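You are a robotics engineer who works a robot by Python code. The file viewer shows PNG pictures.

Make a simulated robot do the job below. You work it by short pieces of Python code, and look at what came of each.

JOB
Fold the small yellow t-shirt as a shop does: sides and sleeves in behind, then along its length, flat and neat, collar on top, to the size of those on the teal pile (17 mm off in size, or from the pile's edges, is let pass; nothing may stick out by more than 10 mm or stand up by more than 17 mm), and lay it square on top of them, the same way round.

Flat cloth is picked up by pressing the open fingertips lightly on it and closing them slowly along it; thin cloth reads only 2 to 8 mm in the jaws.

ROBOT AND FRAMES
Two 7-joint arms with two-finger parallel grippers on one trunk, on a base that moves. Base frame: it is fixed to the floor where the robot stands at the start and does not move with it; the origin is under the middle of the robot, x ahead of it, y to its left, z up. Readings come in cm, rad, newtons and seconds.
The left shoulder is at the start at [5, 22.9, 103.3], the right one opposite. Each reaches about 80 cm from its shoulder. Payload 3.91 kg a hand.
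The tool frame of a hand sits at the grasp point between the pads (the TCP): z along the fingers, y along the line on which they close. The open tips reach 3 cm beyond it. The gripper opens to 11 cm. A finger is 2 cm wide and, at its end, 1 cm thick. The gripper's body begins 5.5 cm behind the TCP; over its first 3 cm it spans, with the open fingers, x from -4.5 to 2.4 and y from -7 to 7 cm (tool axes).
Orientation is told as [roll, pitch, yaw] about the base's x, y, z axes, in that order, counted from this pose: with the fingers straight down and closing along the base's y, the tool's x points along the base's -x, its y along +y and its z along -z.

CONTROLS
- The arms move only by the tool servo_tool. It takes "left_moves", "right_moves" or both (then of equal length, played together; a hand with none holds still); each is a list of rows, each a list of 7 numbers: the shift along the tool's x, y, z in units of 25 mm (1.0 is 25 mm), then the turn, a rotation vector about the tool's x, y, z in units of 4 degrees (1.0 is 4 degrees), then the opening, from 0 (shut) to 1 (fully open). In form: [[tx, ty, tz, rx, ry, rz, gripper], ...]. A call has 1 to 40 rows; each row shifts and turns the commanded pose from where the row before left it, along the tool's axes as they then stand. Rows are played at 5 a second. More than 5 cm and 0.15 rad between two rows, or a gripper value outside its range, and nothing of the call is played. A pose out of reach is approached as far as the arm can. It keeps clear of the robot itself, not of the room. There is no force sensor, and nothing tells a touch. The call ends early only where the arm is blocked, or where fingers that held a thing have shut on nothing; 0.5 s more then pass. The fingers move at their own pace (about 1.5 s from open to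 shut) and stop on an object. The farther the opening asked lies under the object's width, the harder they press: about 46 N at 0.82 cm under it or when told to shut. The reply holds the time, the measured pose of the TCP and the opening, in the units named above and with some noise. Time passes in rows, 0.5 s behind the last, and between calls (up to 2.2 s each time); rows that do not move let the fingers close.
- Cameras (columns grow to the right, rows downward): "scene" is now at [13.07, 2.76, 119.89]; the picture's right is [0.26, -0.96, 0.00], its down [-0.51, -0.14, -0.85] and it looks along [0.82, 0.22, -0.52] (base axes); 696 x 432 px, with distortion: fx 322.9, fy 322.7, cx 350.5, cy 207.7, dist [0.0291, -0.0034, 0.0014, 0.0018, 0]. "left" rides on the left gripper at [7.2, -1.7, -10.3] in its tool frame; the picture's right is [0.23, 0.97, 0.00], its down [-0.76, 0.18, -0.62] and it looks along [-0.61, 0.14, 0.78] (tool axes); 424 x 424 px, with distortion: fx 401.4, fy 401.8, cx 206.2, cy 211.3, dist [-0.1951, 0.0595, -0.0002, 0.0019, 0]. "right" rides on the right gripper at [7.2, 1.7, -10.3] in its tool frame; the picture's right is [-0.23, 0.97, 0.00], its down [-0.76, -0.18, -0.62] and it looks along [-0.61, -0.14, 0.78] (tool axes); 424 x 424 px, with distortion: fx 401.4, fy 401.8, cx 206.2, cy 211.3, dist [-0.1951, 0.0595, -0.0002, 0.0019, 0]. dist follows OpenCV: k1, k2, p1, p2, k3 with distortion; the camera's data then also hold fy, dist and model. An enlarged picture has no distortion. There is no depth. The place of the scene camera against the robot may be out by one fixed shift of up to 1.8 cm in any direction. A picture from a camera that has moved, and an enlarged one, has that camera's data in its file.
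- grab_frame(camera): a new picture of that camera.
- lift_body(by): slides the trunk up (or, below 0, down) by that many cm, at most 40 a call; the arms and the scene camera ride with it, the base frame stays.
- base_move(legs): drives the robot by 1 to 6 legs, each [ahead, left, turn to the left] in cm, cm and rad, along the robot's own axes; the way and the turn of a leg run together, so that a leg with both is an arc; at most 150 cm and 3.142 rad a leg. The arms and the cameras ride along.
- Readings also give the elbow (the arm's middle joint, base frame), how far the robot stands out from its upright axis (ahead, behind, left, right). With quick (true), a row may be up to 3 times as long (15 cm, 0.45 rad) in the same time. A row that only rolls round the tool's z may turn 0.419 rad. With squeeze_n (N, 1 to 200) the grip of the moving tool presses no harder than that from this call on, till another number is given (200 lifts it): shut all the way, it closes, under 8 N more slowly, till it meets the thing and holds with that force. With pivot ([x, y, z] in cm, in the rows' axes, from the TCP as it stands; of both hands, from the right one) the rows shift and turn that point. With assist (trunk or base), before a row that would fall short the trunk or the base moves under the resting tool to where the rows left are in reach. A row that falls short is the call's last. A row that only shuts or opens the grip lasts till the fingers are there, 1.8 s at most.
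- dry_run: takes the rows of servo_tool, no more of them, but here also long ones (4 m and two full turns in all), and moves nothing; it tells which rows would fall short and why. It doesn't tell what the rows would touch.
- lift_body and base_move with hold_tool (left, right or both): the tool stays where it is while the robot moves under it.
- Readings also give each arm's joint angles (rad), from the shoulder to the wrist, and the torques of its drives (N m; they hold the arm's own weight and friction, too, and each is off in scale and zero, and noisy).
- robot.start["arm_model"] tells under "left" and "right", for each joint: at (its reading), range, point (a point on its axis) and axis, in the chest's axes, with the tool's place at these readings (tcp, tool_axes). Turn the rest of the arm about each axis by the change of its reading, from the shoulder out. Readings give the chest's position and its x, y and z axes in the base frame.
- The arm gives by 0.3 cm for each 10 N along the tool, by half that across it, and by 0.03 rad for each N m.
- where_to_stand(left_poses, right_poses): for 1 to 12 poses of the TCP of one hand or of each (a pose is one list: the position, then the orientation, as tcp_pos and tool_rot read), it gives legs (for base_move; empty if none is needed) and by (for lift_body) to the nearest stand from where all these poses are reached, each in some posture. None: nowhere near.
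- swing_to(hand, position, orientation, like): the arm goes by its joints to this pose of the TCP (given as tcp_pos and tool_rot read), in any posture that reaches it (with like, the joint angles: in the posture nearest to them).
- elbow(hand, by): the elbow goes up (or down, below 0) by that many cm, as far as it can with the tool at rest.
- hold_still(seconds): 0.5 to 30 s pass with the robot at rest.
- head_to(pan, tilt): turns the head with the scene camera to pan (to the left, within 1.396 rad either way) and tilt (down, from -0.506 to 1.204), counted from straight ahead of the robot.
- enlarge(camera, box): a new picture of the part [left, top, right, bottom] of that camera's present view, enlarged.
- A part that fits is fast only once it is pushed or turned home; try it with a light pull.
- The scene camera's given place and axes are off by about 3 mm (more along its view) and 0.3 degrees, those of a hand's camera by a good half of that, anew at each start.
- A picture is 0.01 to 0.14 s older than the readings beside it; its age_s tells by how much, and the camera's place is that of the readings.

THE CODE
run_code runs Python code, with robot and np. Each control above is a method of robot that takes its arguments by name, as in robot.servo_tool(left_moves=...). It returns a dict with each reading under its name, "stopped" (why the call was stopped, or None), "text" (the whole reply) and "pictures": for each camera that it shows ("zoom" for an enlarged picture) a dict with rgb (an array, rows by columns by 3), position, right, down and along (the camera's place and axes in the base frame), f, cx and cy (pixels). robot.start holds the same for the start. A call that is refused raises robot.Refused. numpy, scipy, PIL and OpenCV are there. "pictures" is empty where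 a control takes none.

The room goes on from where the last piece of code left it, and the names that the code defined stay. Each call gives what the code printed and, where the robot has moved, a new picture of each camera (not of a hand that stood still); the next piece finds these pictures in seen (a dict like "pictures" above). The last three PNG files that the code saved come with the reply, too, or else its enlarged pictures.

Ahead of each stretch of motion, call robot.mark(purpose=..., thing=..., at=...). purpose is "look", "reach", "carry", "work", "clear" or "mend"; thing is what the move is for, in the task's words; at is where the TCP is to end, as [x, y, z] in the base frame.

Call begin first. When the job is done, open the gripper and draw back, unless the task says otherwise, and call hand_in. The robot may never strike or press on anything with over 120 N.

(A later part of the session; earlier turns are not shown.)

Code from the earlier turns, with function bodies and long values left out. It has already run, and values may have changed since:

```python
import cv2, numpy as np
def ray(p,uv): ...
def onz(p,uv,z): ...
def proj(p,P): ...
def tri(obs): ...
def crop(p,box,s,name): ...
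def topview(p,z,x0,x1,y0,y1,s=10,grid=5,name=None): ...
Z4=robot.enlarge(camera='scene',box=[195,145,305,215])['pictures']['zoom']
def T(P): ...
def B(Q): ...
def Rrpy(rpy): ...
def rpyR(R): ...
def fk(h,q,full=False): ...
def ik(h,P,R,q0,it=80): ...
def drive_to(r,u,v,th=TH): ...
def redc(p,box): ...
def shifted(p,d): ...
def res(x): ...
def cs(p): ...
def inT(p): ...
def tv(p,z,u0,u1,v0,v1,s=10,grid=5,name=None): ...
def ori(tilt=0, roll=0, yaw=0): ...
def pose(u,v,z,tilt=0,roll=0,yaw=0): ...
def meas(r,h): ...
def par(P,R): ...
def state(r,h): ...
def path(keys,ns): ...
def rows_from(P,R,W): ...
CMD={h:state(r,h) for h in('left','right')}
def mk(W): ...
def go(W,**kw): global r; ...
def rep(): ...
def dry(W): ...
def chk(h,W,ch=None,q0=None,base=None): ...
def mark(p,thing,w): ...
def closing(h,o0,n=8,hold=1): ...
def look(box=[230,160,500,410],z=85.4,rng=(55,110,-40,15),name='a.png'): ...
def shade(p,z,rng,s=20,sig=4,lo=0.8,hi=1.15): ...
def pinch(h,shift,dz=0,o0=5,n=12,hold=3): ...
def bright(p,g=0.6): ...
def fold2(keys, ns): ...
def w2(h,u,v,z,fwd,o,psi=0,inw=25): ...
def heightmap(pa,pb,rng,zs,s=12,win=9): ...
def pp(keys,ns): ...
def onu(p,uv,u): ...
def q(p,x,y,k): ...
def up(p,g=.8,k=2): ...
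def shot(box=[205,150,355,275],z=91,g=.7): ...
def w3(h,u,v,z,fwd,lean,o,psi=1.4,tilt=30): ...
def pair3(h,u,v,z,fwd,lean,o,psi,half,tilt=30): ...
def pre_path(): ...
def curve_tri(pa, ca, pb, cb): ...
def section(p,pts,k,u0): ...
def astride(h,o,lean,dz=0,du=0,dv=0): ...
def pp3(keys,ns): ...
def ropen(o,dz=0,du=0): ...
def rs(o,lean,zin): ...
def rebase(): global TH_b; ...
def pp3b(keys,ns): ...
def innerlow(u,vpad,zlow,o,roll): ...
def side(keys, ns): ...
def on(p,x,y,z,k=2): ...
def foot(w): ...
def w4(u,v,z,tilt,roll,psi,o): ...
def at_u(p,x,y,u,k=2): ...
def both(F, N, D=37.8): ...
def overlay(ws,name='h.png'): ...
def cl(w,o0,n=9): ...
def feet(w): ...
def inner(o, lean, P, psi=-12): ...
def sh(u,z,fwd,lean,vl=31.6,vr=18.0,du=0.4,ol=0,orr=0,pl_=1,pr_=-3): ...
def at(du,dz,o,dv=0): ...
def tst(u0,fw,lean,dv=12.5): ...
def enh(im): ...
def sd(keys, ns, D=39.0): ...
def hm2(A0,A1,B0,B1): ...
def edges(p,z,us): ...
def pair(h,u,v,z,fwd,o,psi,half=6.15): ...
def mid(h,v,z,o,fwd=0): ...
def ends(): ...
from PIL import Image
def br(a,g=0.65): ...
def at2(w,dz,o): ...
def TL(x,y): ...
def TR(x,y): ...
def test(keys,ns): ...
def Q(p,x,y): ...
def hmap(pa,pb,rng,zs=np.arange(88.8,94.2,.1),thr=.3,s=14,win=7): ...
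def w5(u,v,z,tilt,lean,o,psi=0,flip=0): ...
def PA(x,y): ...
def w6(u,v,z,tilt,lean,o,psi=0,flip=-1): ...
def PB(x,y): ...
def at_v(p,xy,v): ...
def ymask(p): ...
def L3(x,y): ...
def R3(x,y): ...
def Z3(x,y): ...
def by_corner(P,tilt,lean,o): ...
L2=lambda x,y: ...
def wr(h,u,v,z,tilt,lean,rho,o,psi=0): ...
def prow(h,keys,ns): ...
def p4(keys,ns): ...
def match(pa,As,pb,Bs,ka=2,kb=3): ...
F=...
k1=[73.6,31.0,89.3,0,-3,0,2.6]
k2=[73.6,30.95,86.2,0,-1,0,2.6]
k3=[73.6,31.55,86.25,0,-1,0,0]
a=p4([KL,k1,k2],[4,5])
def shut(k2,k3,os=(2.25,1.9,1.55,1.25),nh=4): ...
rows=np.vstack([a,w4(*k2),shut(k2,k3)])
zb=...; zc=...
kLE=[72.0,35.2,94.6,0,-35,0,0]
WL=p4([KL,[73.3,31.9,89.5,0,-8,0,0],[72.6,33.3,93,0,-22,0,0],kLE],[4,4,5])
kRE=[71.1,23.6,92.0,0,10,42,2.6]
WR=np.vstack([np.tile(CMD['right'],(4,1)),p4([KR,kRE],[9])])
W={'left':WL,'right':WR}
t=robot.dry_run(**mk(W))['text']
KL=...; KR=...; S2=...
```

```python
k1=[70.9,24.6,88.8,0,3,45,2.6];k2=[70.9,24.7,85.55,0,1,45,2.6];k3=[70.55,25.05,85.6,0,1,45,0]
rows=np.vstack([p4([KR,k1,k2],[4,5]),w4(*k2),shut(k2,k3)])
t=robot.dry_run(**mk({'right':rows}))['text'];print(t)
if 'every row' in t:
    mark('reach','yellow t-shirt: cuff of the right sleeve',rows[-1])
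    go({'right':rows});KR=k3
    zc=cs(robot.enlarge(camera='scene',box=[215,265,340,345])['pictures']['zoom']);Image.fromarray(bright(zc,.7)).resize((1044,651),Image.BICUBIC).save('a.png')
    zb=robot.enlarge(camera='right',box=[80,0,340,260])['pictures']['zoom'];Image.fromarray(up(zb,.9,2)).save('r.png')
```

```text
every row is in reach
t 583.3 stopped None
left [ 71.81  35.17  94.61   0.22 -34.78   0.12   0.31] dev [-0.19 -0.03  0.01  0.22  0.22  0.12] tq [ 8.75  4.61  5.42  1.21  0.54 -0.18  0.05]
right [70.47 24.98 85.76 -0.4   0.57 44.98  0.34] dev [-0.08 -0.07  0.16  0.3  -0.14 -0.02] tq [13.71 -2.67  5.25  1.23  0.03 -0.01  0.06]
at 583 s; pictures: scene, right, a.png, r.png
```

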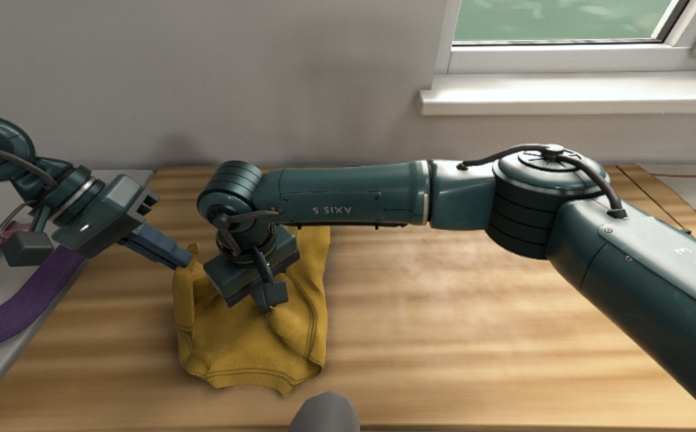

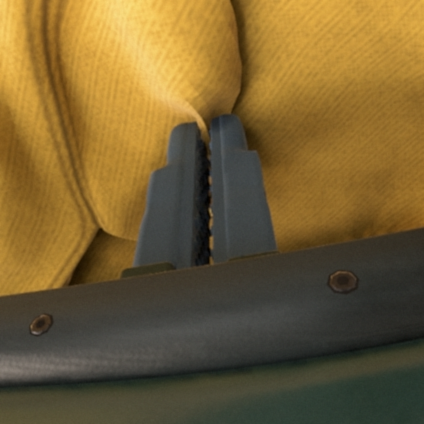

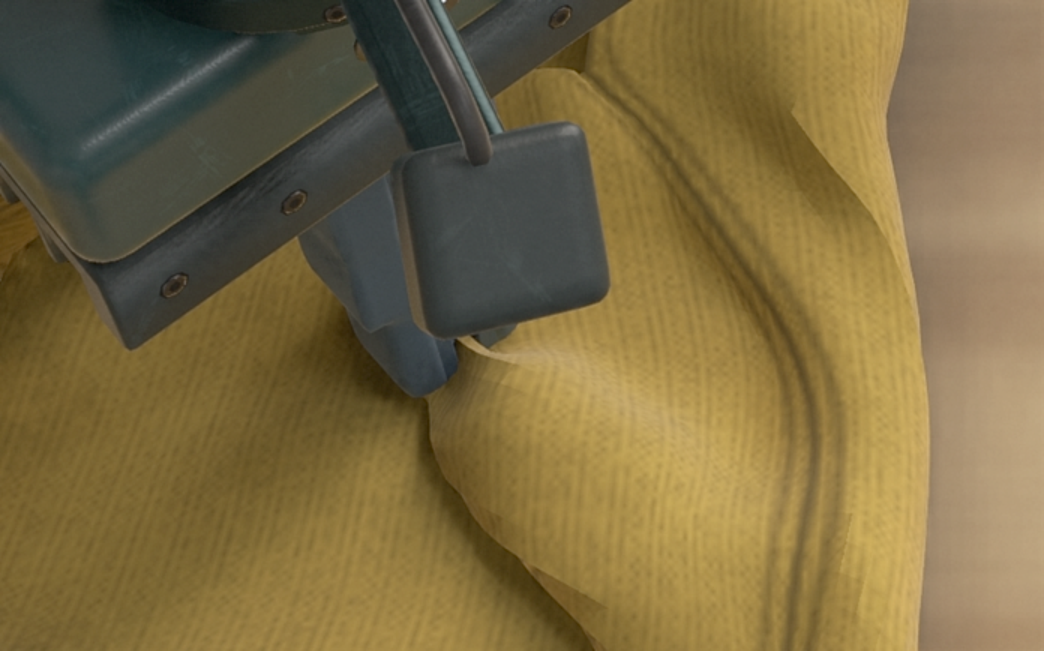

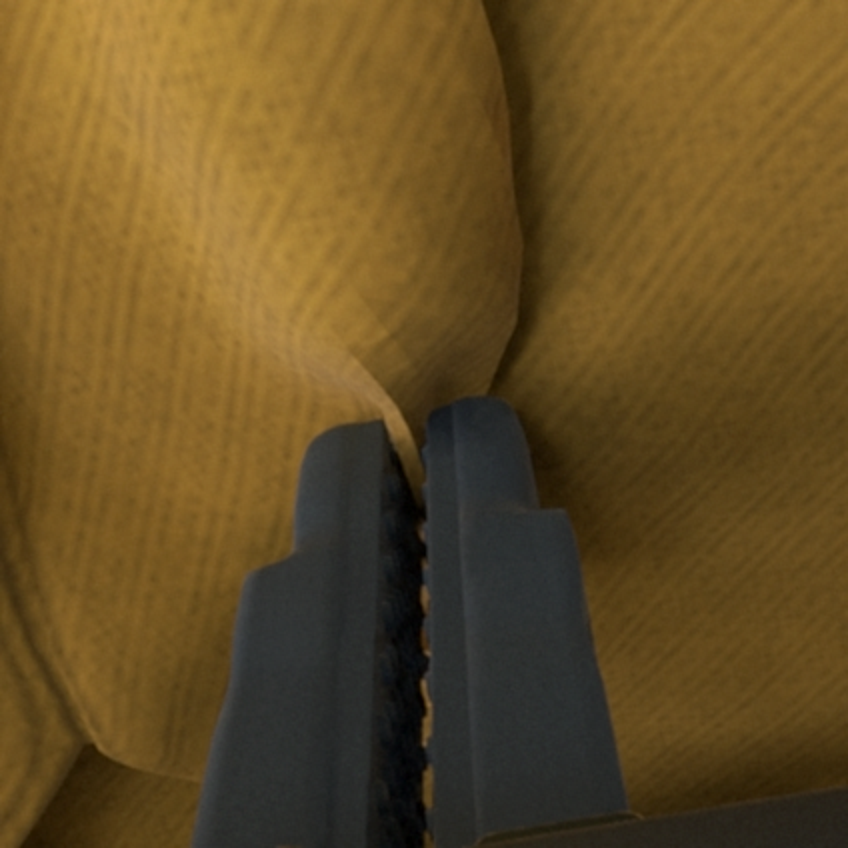

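```python
kRE=[70.3,28.6,87.3,0,3,48,0]
rows=p4([KR,[70.4,25.6,88.3,0,2,45,0],[70.3,27.4,88.6,0,3,47,0],kRE],[4,3,3])
mark('work','yellow t-shirt: fold the right sleeve in behind',rows[-1])
go({'right':rows});KR=kRE
S2=cs(robot.enlarge(camera='scene',box=[160,245,370,405])['pictures']['zoom'])
Image.fromarray(bright(S2,.6)).resize((1392,868),Image.BICUBIC).save('a.png')
Image.fromarray(tv(S2,86,56,82,12,38,36,1)).save('b.png')
zl=robot.grab_frame(camera='left')['pictures']['left'];Image.fromarray(up(zl,.8,3)[:900]).save('l.png')
```

```text
t 585.8 stopped None
left [ 71.81  35.16  94.61   0.22 -34.78   0.12   0.31] dev [-0.19 -0.04  0.01  0.22  0.22  0.12] tq [ 8.65  4.59  5.16  1.37  0.49 -0.21  0.02]
right [70.18 28.54 87.4  -2.05  2.17 47.69  0.34] dev [-0.12 -0.06  0.1   0.18  0.17 -0.27] tq [13.17 -1.97  5.27  1.64 -0.04 -0.1   0.09]
at 586 s; pictures: scene, right, a.png, b.png, l.png
```

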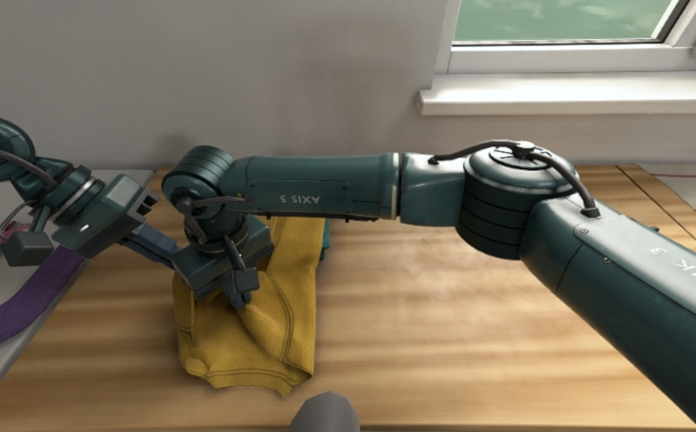

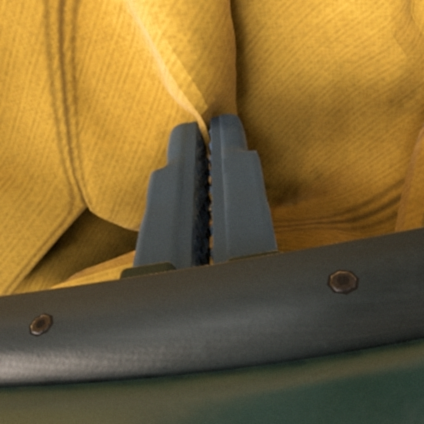

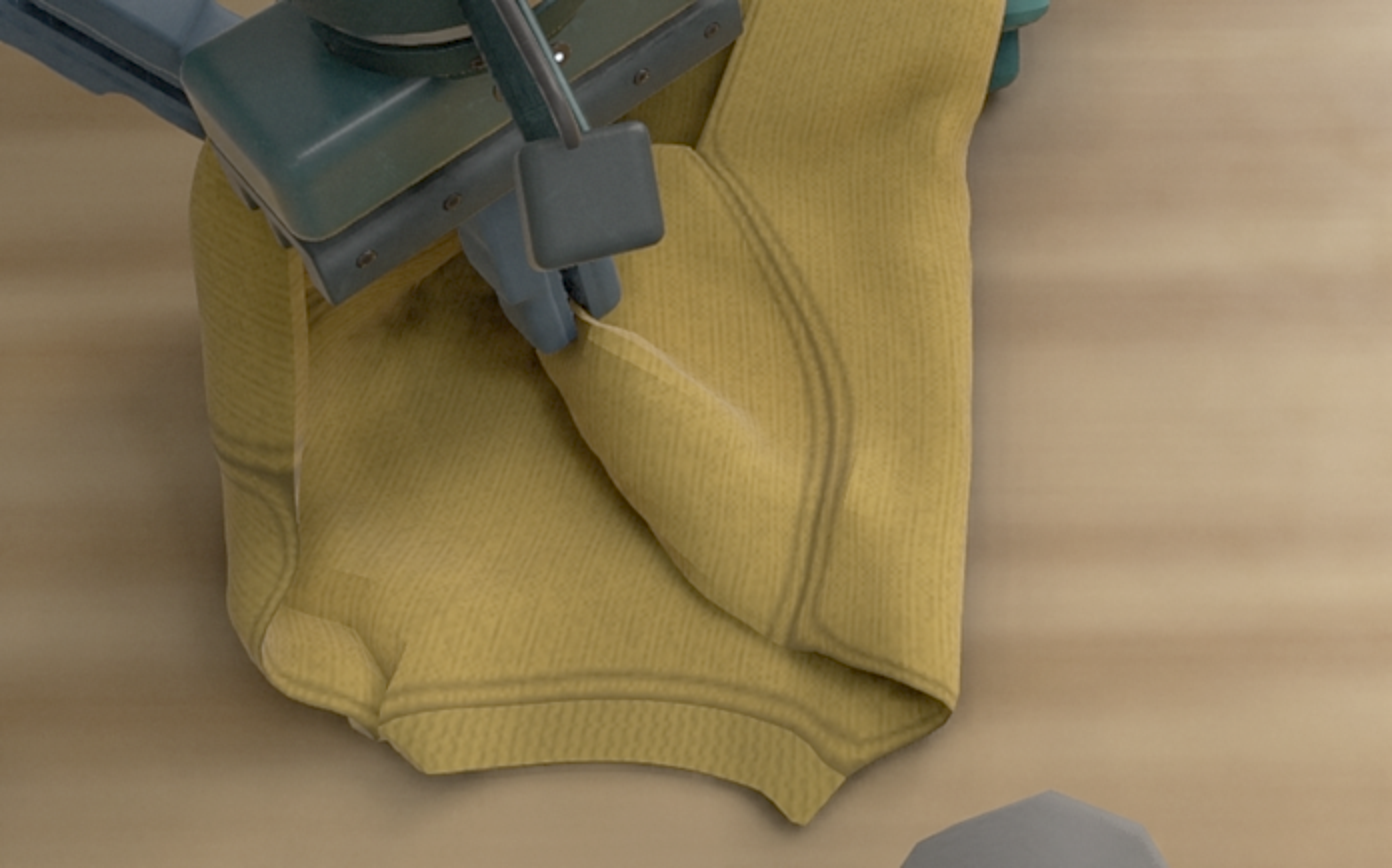

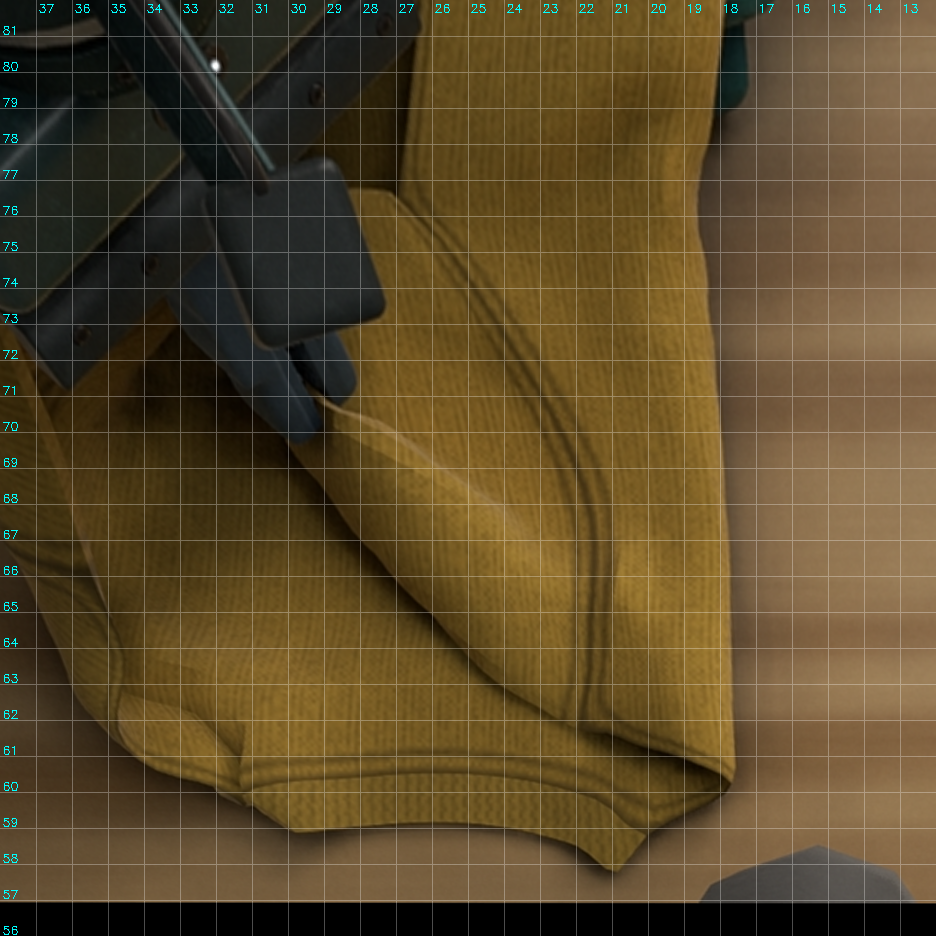

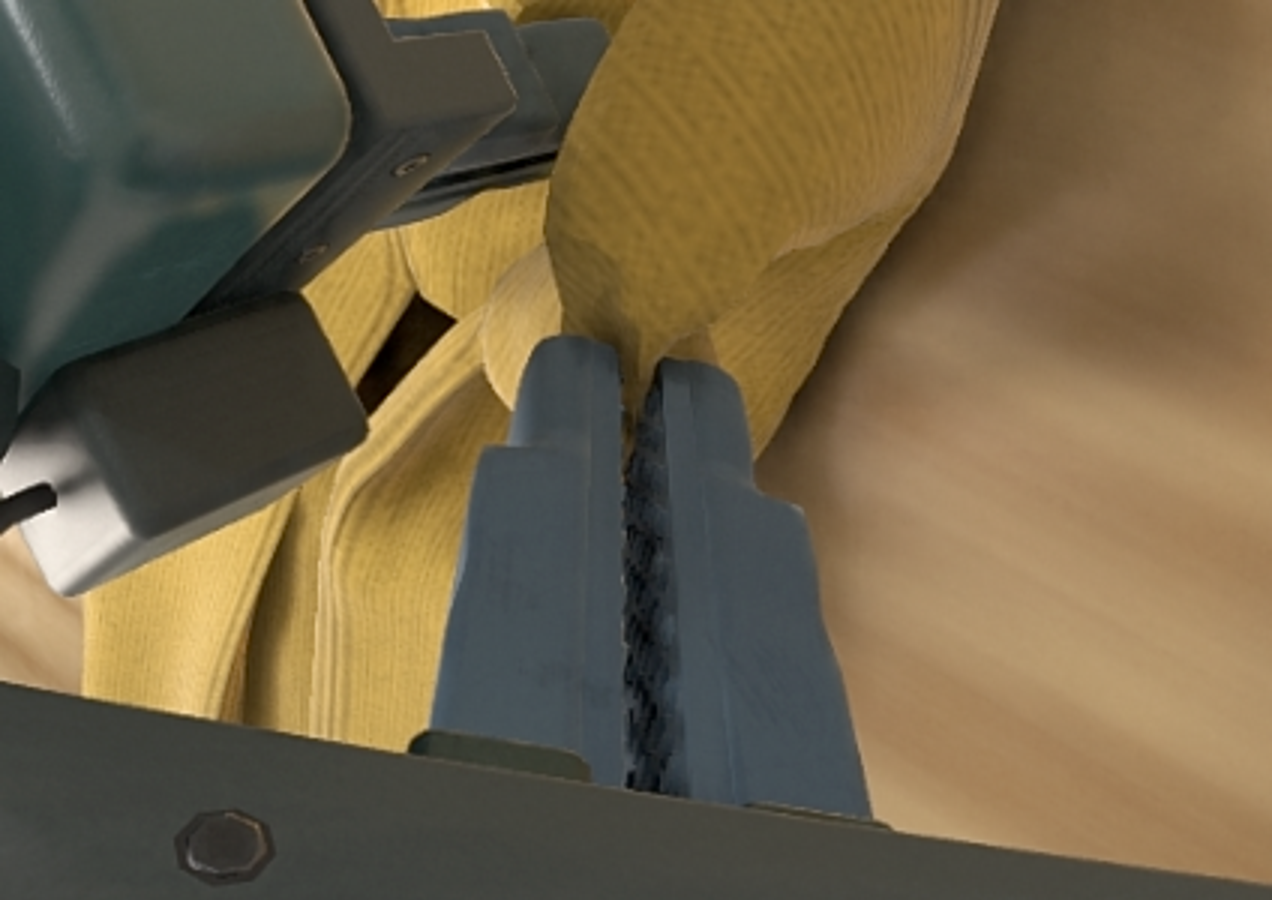

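```python
kRE=[71.9,27.0,86.9,0,3,40,0]
rows=p4([KR,[70.7,27.5,89.6,0,3,45,0],[71.6,26.7,89.3,0,3,41,0],kRE],[3,3,4])
go({'right':rows});KR=kRE
S2=cs(robot.enlarge(camera='scene',box=[160,200,400,405])['pictures']['zoom'])
Image.fromarray(bright(S2,.6)).resize((1392,868),Image.BICUBIC).save('a.png')
Image.fromarray(tv(S2,86.5,56,82,12,38,36,1)).save('b.png')
```

```text
t 588.1 stopped None
left [ 71.81  35.17  94.61   0.22 -34.78   0.12   0.31] dev [-0.19 -0.03  0.01  0.22  0.22  0.12] tq [ 8.91  4.3   5.25  1.18  0.53 -0.2   0.04]
right [71.86 26.88 87.05 -1.8   2.53 39.73  0.34] dev [-0.04 -0.12  0.15  0.13  0.23 -0.23] tq [13.83 -2.5   5.3   1.32 -0.08 -0.1   0.06]
at 588 s; pictures: scene, right, a.png, b.png
```

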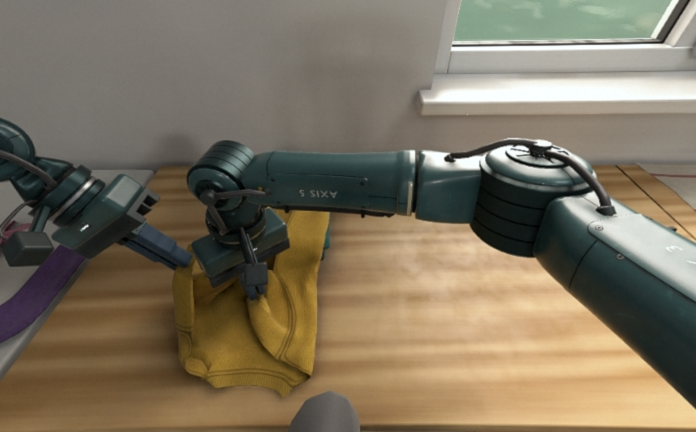

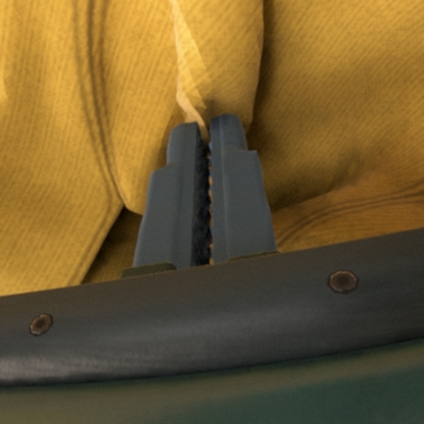

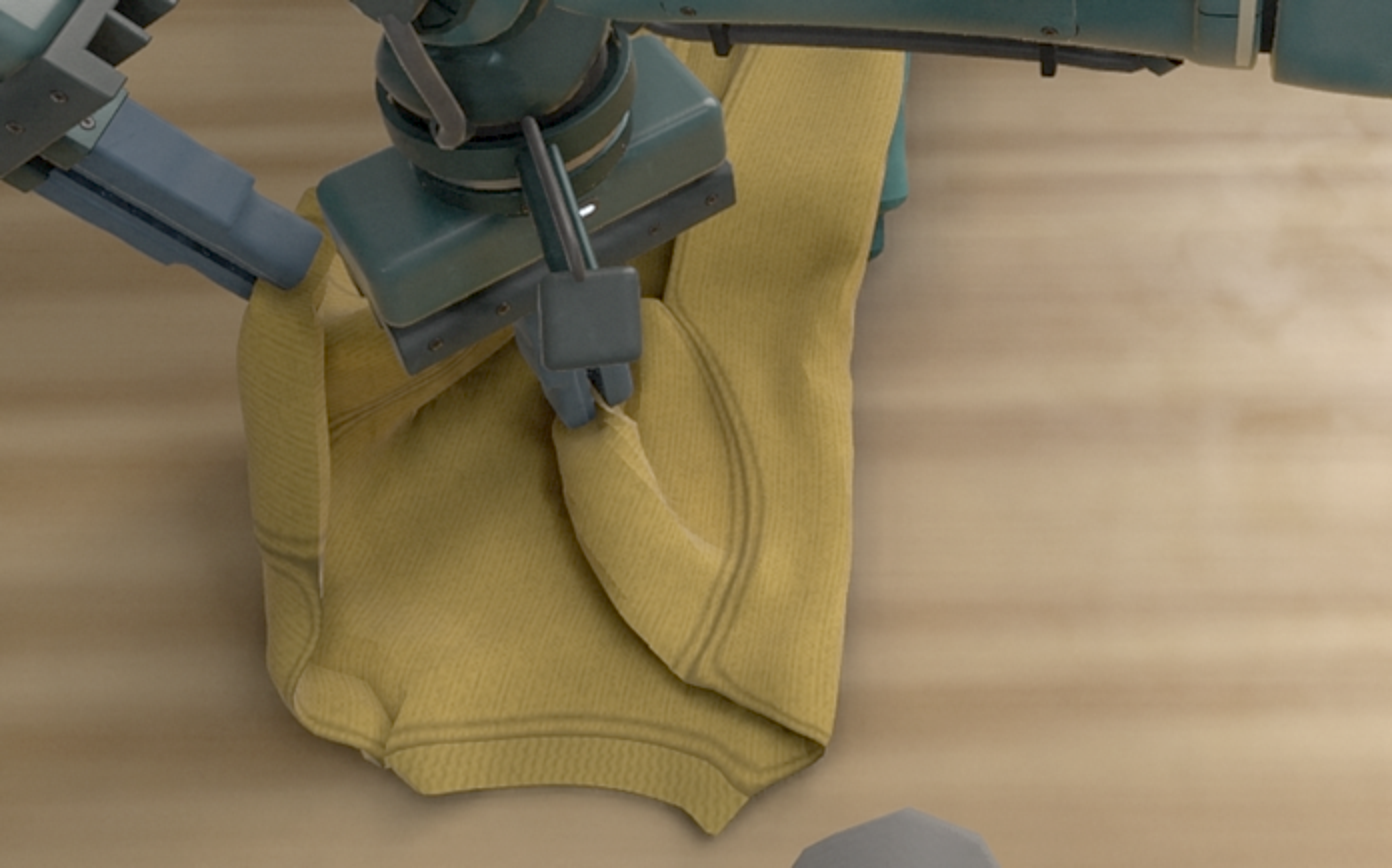

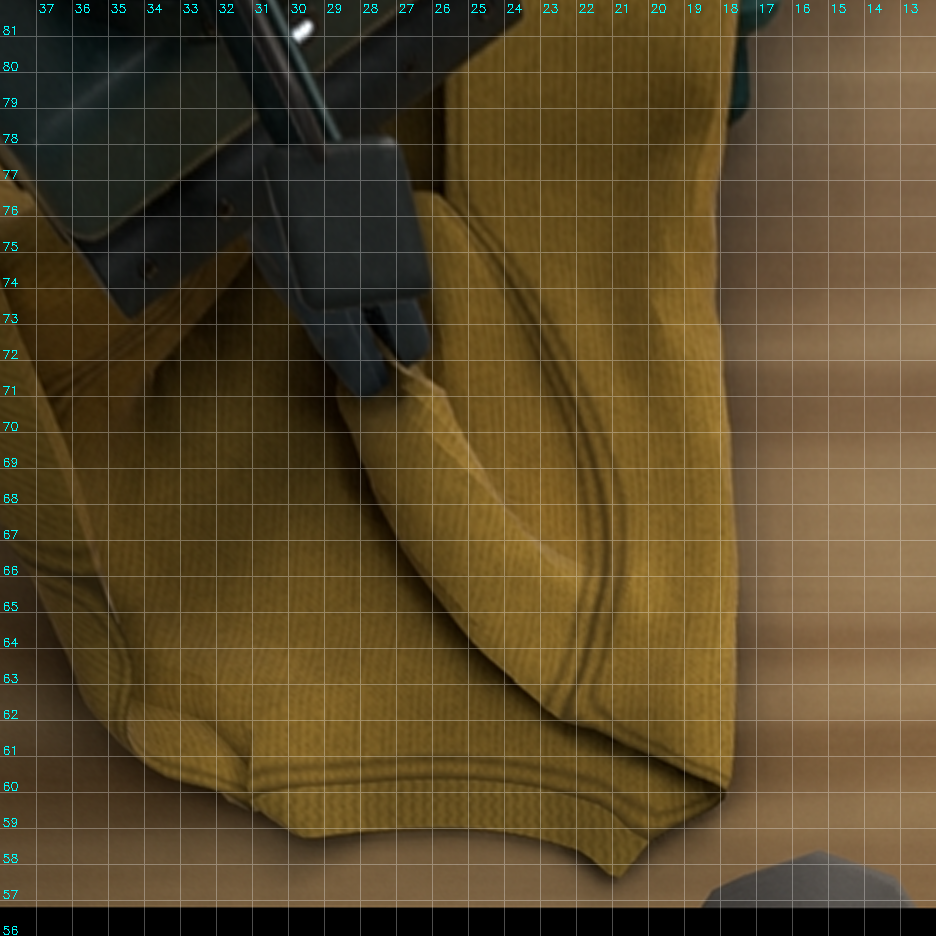

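```python
k0=np.array(KR,float);k1=np.array([71.75,27.2,86.25,0,2,42,0]);k2=np.array([70.9,28.15,86.25,0,2,42,2.8])
aR=[w4(*((k0+k1)/2)),w4(*k1)]+[w4(*np.r_[(k1+(k2-k1)*f)[:6],o]) for f,o in((.3,1.1),(.55,1.7),(.8,2.3),(1,2.8),(1,2.8))]
kRE=[75,9.5,97.5,5,35,10,3.0]
WR=np.vstack([aR,p4([k2,[70.9,27.6,90,0,5,42,2.8],[72,20,95,2,20,28,3],kRE],[3,4,5])])
n0=12
kLE=[71.7,24.6,88.3,0,-6,-46,0]
bL=p4([KL,[71.6,32.6,95.3,0,-28,-12,0],[71.4,28.3,93.3,0,-17,-30,0],[71.5,25.2,90.3,0,-9,-43,0],kLE],[4,4,4,3])
WL=np.vstack([np.tile(CMD['left'],(n0,1)),bL]);WR=np.vstack([WR,np.tile(WR[-1],(len(WL)-len(WR),1))])
W={'left':WL,'right':WR};print(len(WL))
t=robot.dry_run(**mk(W))['text'];print(t)
if 'every row' in t:
    mark('work','yellow t-shirt: fold the left sleeve in behind',WL[-1])
    go(W);KR=kRE;KL=kLE
    S2=cs(robot.enlarge(camera='scene',box=[160,200,400,405])['pictures']['zoom'])
    Image.fromarray(bright(S2,.6)).resize((1392,868),Image.BICUBIC).save('a.png')
    Image.fromarray(tv(S2,86.5,56,82,12,38,36,1)).save('b.png')
    zr=robot.grab_frame(camera='right')['pictures']['right'];Image.fromarray(up(zr,.8,3)[:900]).save('r.png')
```

```text
27
every row is in reach
t 593.9 stopped None
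left [ 71.59  24.61  88.27  -4.63  -4.12 -45.65   0.31] dev [-0.11  0.01 -0.03 -0.32  0.06  0.19] tq [11.8   0.33  4.5   1.55  0.09  0.01  0.04]
right [74.89  9.42 97.65 -0.57 35.13  8.48  3.09] dev [-0.11 -0.08  0.15  0.2  -0.17  0.31] tq [13.03  0.22  5.93  1.78  0.21 -0.45  0.07]
at 594 s; pictures: scene, right, left, a.png, b.png, r.png
```

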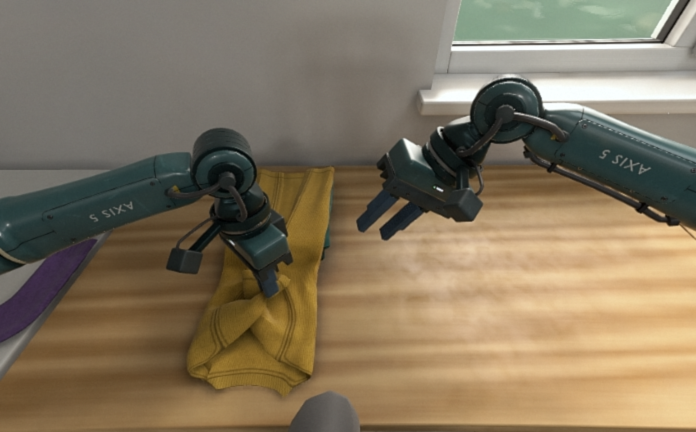

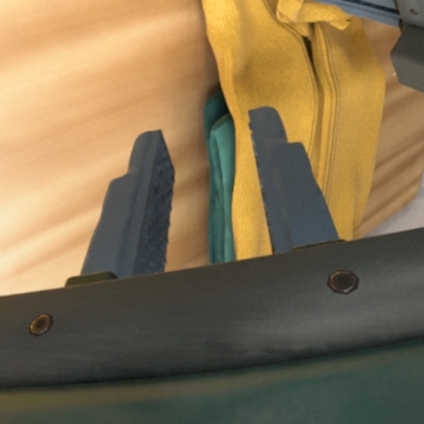

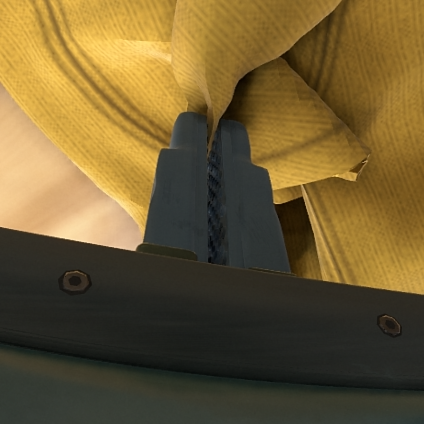

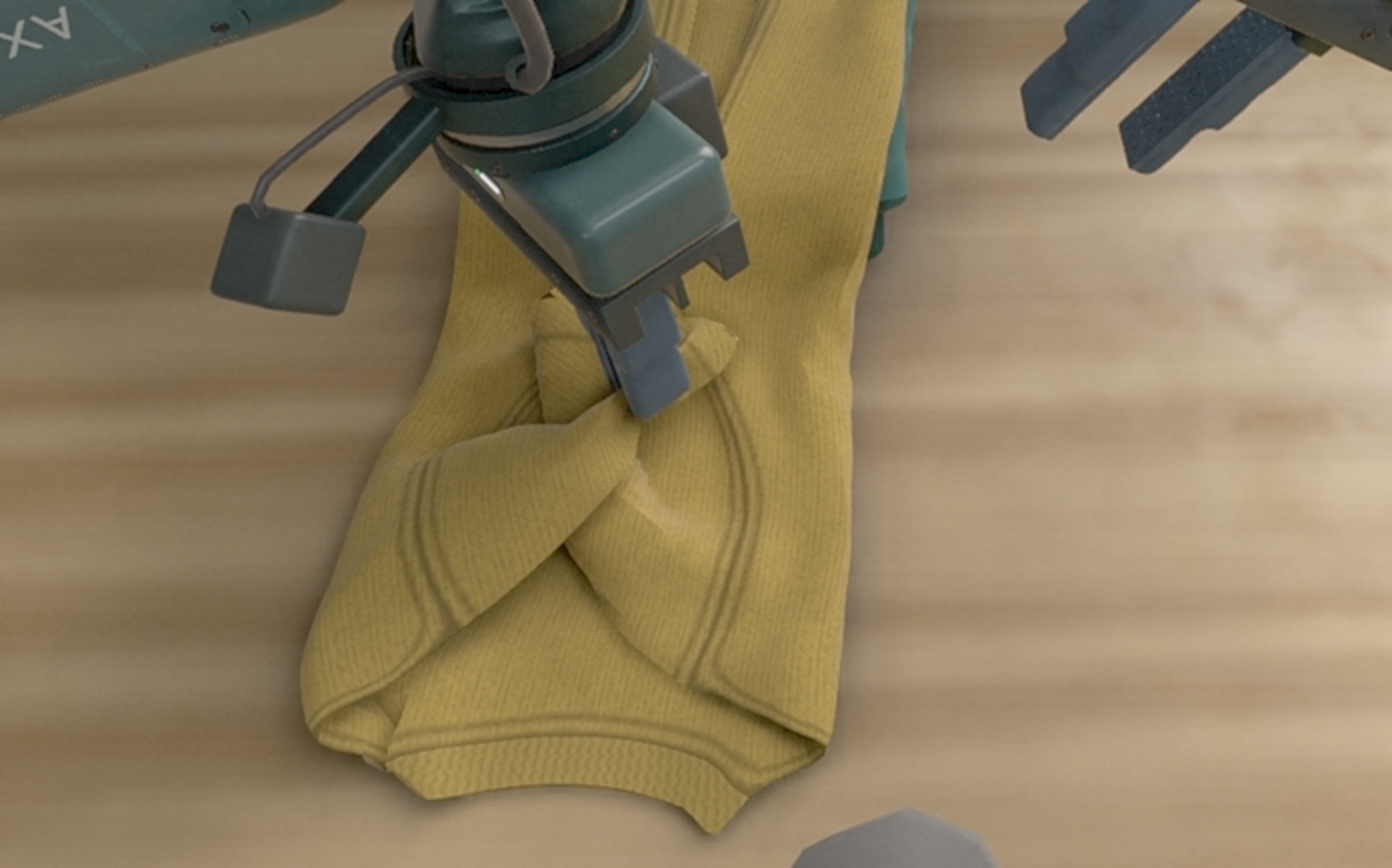

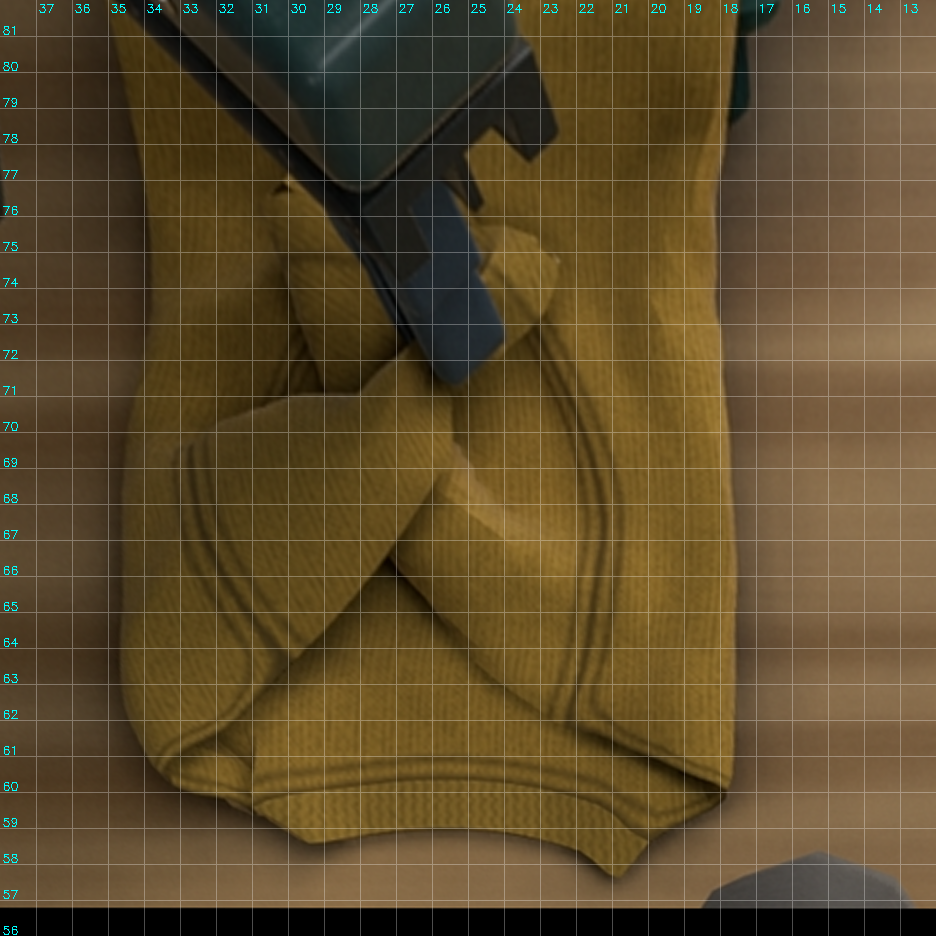

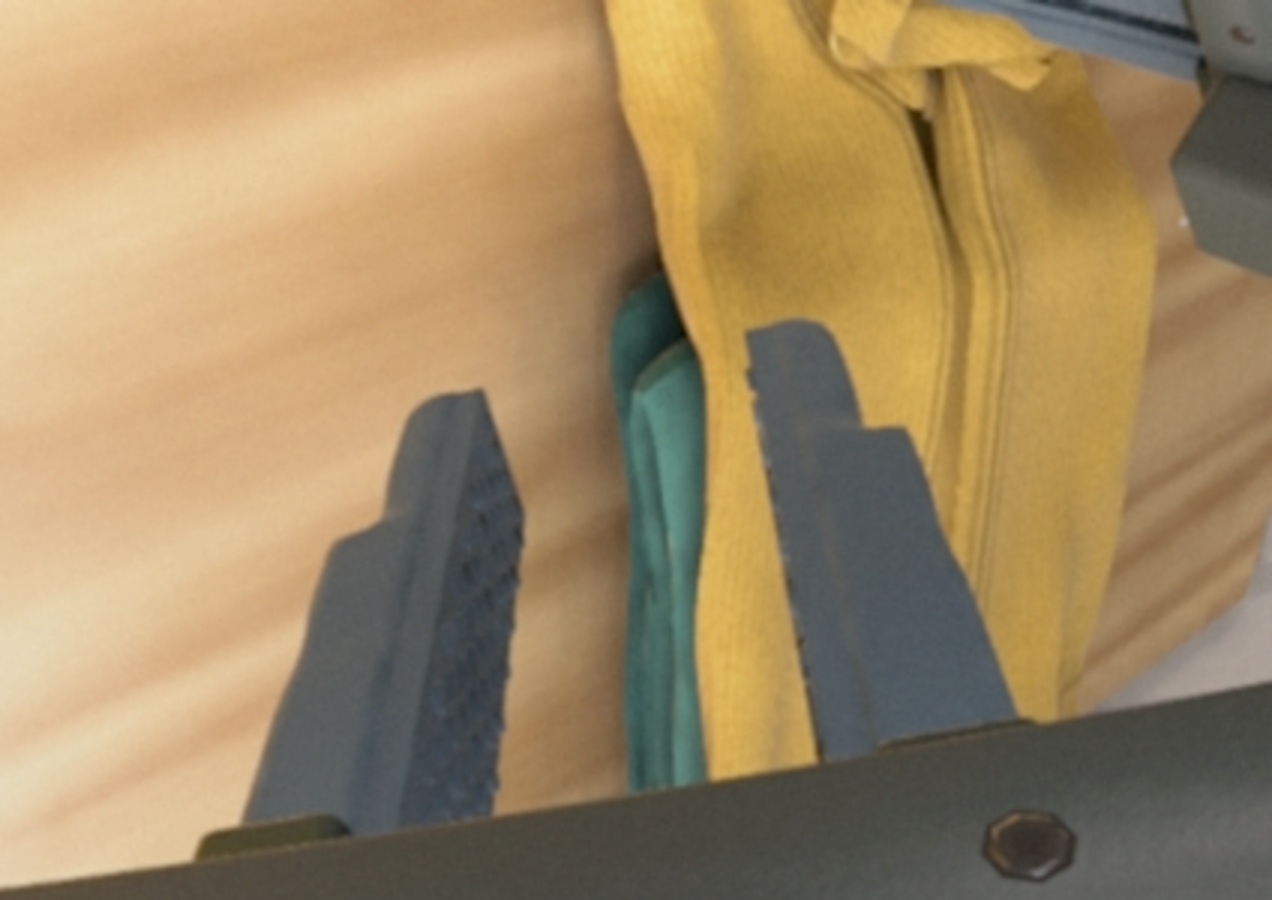

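```python
p0=robot.start['pictures']['scene']
Image.fromarray(bright(p0,.7)).resize((1392,864),Image.BICUBIC).save('a.png')
cands=[(n,v) for n,v in globals().items() if isinstance(v,dict) and 'rgb' in v and 'position' in v]
print([(n,v['rgb'].shape[:2],np.round(v['position'],0).tolist()) for n,v in cands])
```

```text
[('p', (432, 696), [42.0, 19.0, 132.0]), ('z1', (434, 696), [42.0, 19.0, 132.0]), ('z2', (434, 696), [42.0, 19.0, 132.0]), ('Z1', (434, 696), [13.0, 3.0, 120.0]), ('Z2', (434, 696), [13.0, 3.0, 120.0]), ('za', (434, 696), [42.0, 19.0, 132.0]), ('zb', (424, 424), [61.0, 29.0, 99.0]), ('zc', (434, 696), [42.0, 19.0, 131.0]), ('S1', (434, 696), [42.0, 19.0, 131.0]), ('S2', (434, 696), [42.0, 19.0, 131.0]), ('Z4', (434, 696), [13.0, 1.0, 133.0]), ('S3', (434, 696), [42.0, 19.0, 131.0]), ('Z5', (434, 696), [45.0, -2.0, 132.0]), ('Z6', (424, 424), [55.0, 14.0, 134.0]), ('Z7', (434, 696), [45.0, -2.0, 132.0]), ('Z8', (424, 424), [59.0, -12.0, 138.0]), ('Z9', (424, 424), [55.0, 14.0, 134.0]), ('Z6c', (424, 424), [55.0, 14.0, 134.0]), ('Z10', (434, 696), [44.0, -2.0, 131.0]), ('Z11', (434, 696), [44.0, -2.0, 131.0]), ('Z12', (434, 696), [44.0, -2.0, 131.0]), ('Z13', (424, 424), [64.0, 16.0, 114.0]), ('Z14', (434, 696), [44.0, -2.0, 131.0]), ('Z15', (434, 696), [44.0, -2.0, 131.0]), ('Zb', (434, 696), [44.0, -2.0, 131.0]), ('a2', (434, 696), [45.0, -2.0, 132.0]), ('a3', (424, 424), [56.0, -12.0, 97.0]), ('Z16', (434, 696), [44.0, -2.0, 131.0]), ('Z16b', (434, 696), [44.0, -2.0, 131.0]), ('S17', (432, 696), [42.0, 19.0, 131.0]), ('Z17', (434, 696), [42.0, 19.0, 131.0]), ('Z17b', (434, 696), [42.0, 19.0, 131.0]), ('Z18', (434, 696), [42.0, 19.0, 131.0]), ('Z19', (434, 696), [42.0, 19.0, 131.0]), ('Z20', (434, 696), [42.0, 19.0, 131.0]), ('Z21', (434, 696), [42.0, 19.0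, 131.0]), ('Z22', (434, 696), [42.0, 19.0, 131.0]), ('Z23', (434, 696), [42.0, 19.0, 131.0]), ('ZL', (424, 424), [76.0, 48.0, 103.0]), ('ZR', (424, 424), [80.0, 24.0, 103.0]), ('Z24', (434, 696), [42.0, 19.0, 131.0]), ('Zh', (424, 424), [68.0, 29.0, 102.0]), ('Z25', (434, 696), [42.0, 19.0, 131.0]), ('ZL2', (424, 424), [64.0, 49.0, 114.0]), ('ZR2', (424, 424), [69.0, 19.0, 114.0]), ('ZLa', (424, 424), [64.0, 49.0, 114.0]), ('ZLb', (424, 424), [64.0, 49.0, 114.0]), ('ZRa', (424, 424), [69.0, 19.0, 114.0]), ('ZRb', (424, 424), [69.0, 19.0, 114.0]), ('Z26', (434, 696), [42.0, 19.0, 131.0]), ('Z27', (434, 696), [42.0, 19.0, 131.0]), ('Z28', (434, 696), [42.0, 19.0, 131.0]), ('Z29', (434, 696), [42.0, 19.0, 131.0]), ('Z30', (434, 696), [42.0, 19.0, 131.0]), ('Z31', (434, 696), [42.0, 19.0, 131.0]), ('Z32', (434, 696), [42.0, 19.0, 131.0]), ('Z33', (434, 696), [42.0, 19.0, 131.0]), ('Z34', (434, 696), [42.0, 19.0, 131.0]), ('Z35', (434, 696), [42.0, 19.0, 131.0]), ('Z36', (434, 696), [43.0, 20.0, 134.0]), ('Z37', (434, 696), [42.0, 20.0, 132.0]), ('Z38', (434, 696), [42.0, 20.0, 132.0]), ('Z39', (434, 696), [42.0, 20.0, 132.0]), ('Z40', (434, 696), [42.0, 20.0, 132.0]), ('Z41', (434, 696), [29.0, -5.0, 131.0]), ('Z42', (434, 696), [29.0, -5.0, 131.0]), ('Z43', (434, 696), [45.0, -2.0, 131.0]), ('Z44', (434, 696), [45.0, -2.0, 131.0]), ('Z45', (434, 696), [45.0, -2.0, 131.0]), ('Z46', (434, 696), [45.0, -2.0, 131.0]), ('K2', (434, 696), [42.0, 19.0, 131.0]), ('Z', (434, 696), [42.0, 19.0, 131.0]), ('Lz', (424, 424), [63.0, 17.0, 114.0]), ('A1', (434, 696), [45.0, -2.0, 131.0]), ('A2', (424, 424), [53.0, 9.0, 115.0]), ('E0', (434, 696), [44.0, 4.0, 131.0]), ('E0b', (434, 696), [44.0, 4.0, 131.0]), ('E1', (434, 696), [42.0, 19.0, 131.0]), ('E1b', (434, 696), [42.0, 19.0, 131.0]),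 ('G1b', (434, 696), [42.0, 18.0, 131.0]), ('H1b', (434, 696), [42.0, 18.0, 131.0]), ('K1', (434, 696), [42.0, 18.0, 131.0]), ('pr', (424, 424), [98.0, 13.0, 108.0]), ('pl', (424, 424), [98.0, 47.0, 105.0]), ('M1', (434, 696), [42.0, 18.0, 131.0]), ('N1', (434, 696), [42.0, 18.0, 131.0]), ('M2', (434, 696), [42.0, 18.0, 131.0]), ('M3', (434, 696), [42.0, 18.0, 131.0]), ('O1', (434, 696), [44.0, 4.0, 131.0]), ('O2', (434, 696), [44.0, 4.0, 131.0]), ('sc', (432, 696), [44.0, 4.0, 131.0]), ('Q1', (434, 696), [44.0, 4.0, 131.0]), ('Q2', (434, 696), [44.0, 4.0, 131.0]), ('zl', (424, 424), [58.0, 50.0, 106.0]), ('zr', (424, 424), [67.0, 11.0, 109.0]), ('K3', (434, 696), [42.0, 19.0, 131.0]), ('zl2', (424, 424), [65.0, 48.0, 114.0]), ('zr2', (424, 424), [69.0, 21.0, 114.0]), ('pA', (424, 424), [95.0, 52.0, 109.0]), ('pB', (424, 424), [99.0, 20.0, 108.0]), ('S4', (434, 696), [42.0, 19.0, 131.0]), ('zl0', (424, 424), [91.0, 64.0, 108.0]), ('zr0', (424, 424), [98.0, 12.0, 107.0]), ('S10', (434, 696), [42.0, 19.0, 131.0]), ('p0', (432, 696), [13.0, 3.0, 120.0])]
at 594 s; pictures: a.png
```

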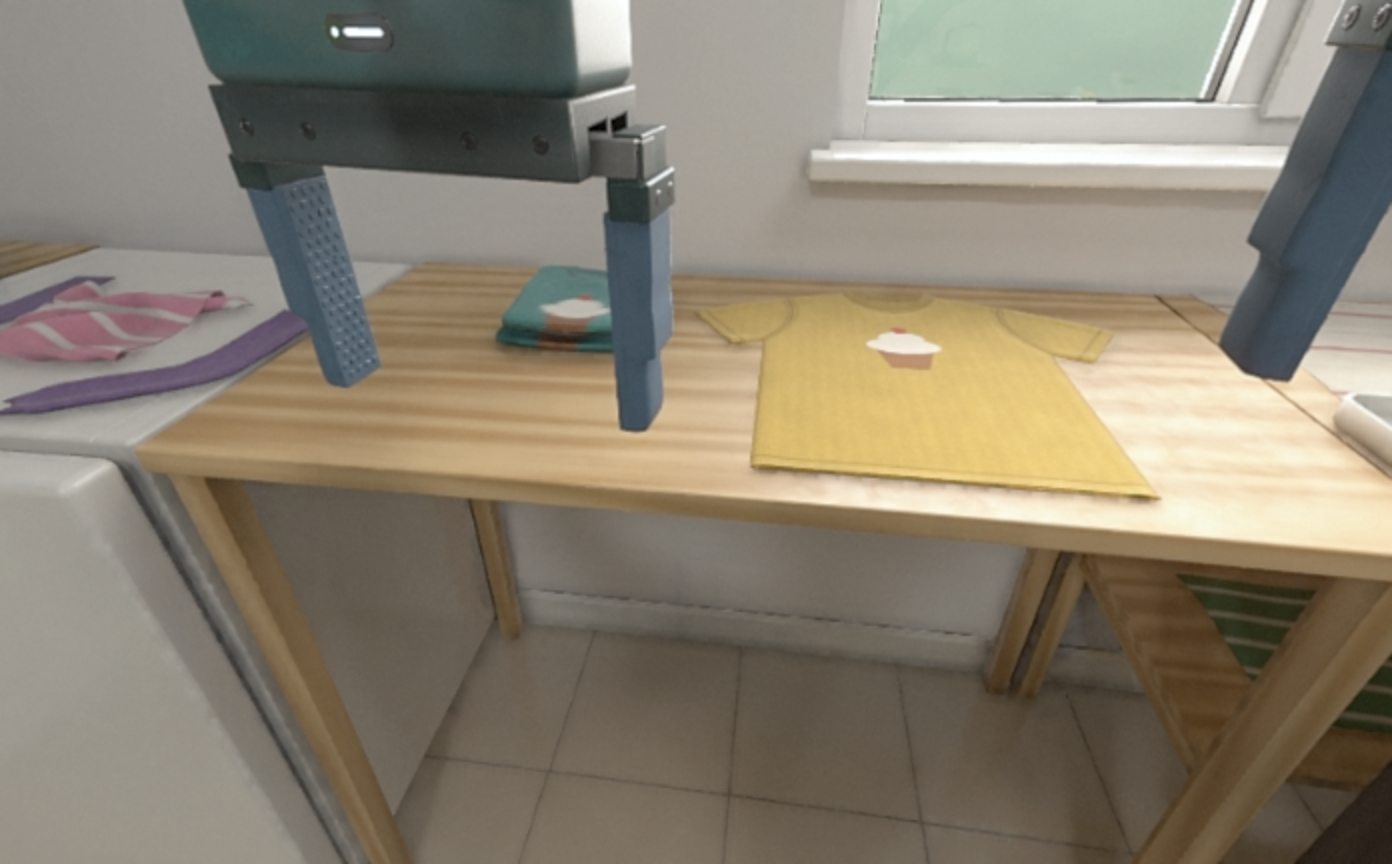

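```python
Image.fromarray(tv(cs(Z4),85.3,78,108,-40,20,22,2)).save('a.png')
for n,a in [('L cuff top',(696,311)),('L cuff low',(733,344)),('L armpit',(764,340)),('L shoulder pt',(790,297)),('L seam',(845,294)),('R seam',(935,299)),('R shoulder pt',(998,308)),('R cuff top',(1112,334)),('R cuff low',(1094,363)),('R armpit',(1054,355))]:
    print(n,np.round(on(cs(p0),*a,85.3),1))
```

```text
L cuff top [93.3 12.1 85.3]
L cuff low [83.8  6.3 85.3]
L armpit [85.4  2.6 85.3]
L shoulder pt [100.2  -0.3  85.3]
L seam [102.4  -8.   85.3]
R seam [102.2 -20.3  85.3]
R shoulder pt [ 99.9 -28.   85.3]
R cuff top [ 93.  -39.7  85.3]
R cuff low [ 84.4 -34.6  85.3]
R armpit [ 85.9 -30.8  85.3]
at 594 s; pictures: a.png
```

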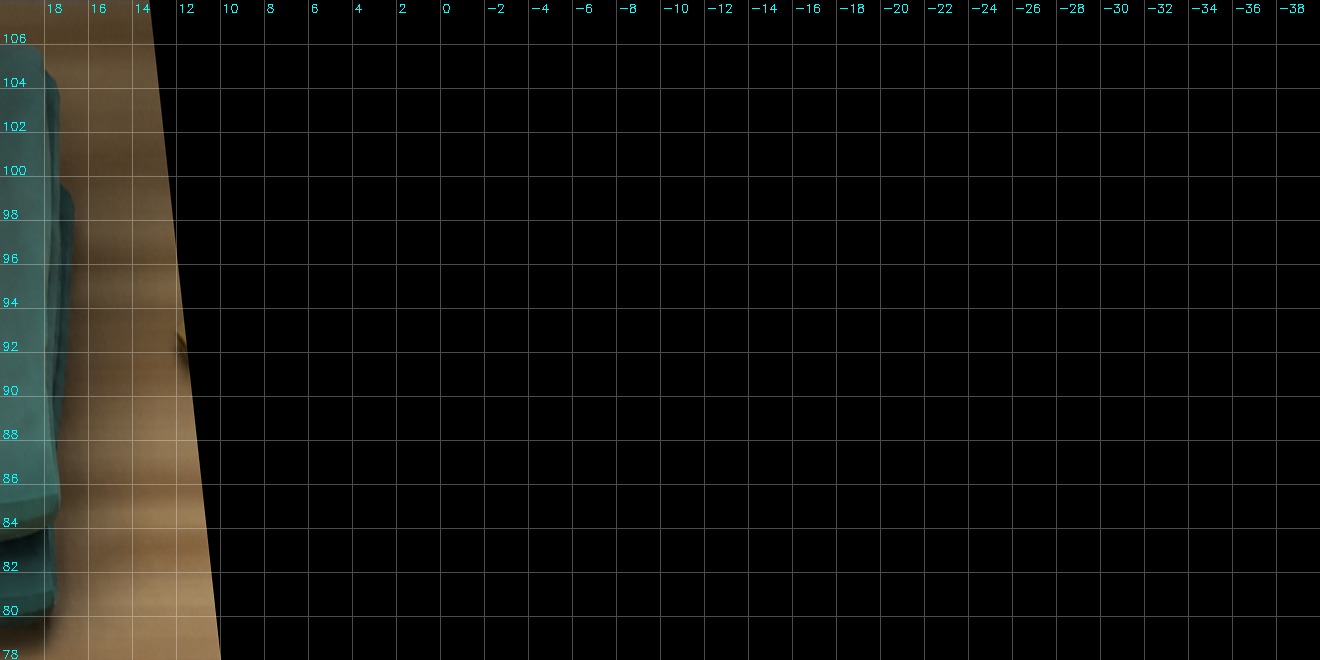

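```python
kLE=[71.5,36.0,94.6,0,-38,-5,0]
WL=p4([KL,[71.4,27.5,92.8,0,-16,-34,0],[71.5,32,95,0,-28,-18,0],kLE],[4,4,4])
kRE=[70.5,23.0,93.0,0,16,40,2.6]
WR=np.vstack([np.tile(CMD['right'],(4,1)),p4([KR,kRE],[10])]);WL=np.vstack([WL,np.tile(WL[-1],(2,1))])
W={'left':WL,'right':WR}
t=robot.dry_run(**mk(W))['text'];print(t)
if 'every row' in t:
    mark('mend','yellow t-shirt: unroll the right sleeve',WR[-1])
    go(W);KR=kRE;KL=kLE
    S2=cs(robot.enlarge(camera='scene',box=[200,255,345,385])['pictures']['zoom'])
    Image.fromarray(bright(S2,.6)).resize((1392,868),Image.BICUBIC).save('a.png')
    zr=robot.grab_frame(camera='right')['pictures']['right'];Image.fromarray(up(zr,.8,3)[:900]).save('r.png')
    zl=robot.enlarge(camera='left',box=[80,0,220,140])['pictures']['zoom'];Image.fromarray(up(zl,.8,2)).save('l.png')
```

```text
every row is in reach
t 597.2 stopped None
left [ 71.39  35.97  94.53  -3.03 -37.83  -3.89   0.31] dev [-0.11 -0.03 -0.07  0.05  0.07  0.05] tq [ 9.31  4.54  5.4   1.32  0.59 -0.17  0.1 ]
right [70.42 22.93 93.11 -9.93 12.37 39.    2.79] dev [-0.08 -0.07  0.11  0.28 -0.02  0.11] tq [14.8  -2.15  6.09  1.3   0.27 -0.16  0.02]
at 597 s; pictures: scene, right, left, a.png, r.png, l.png
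```

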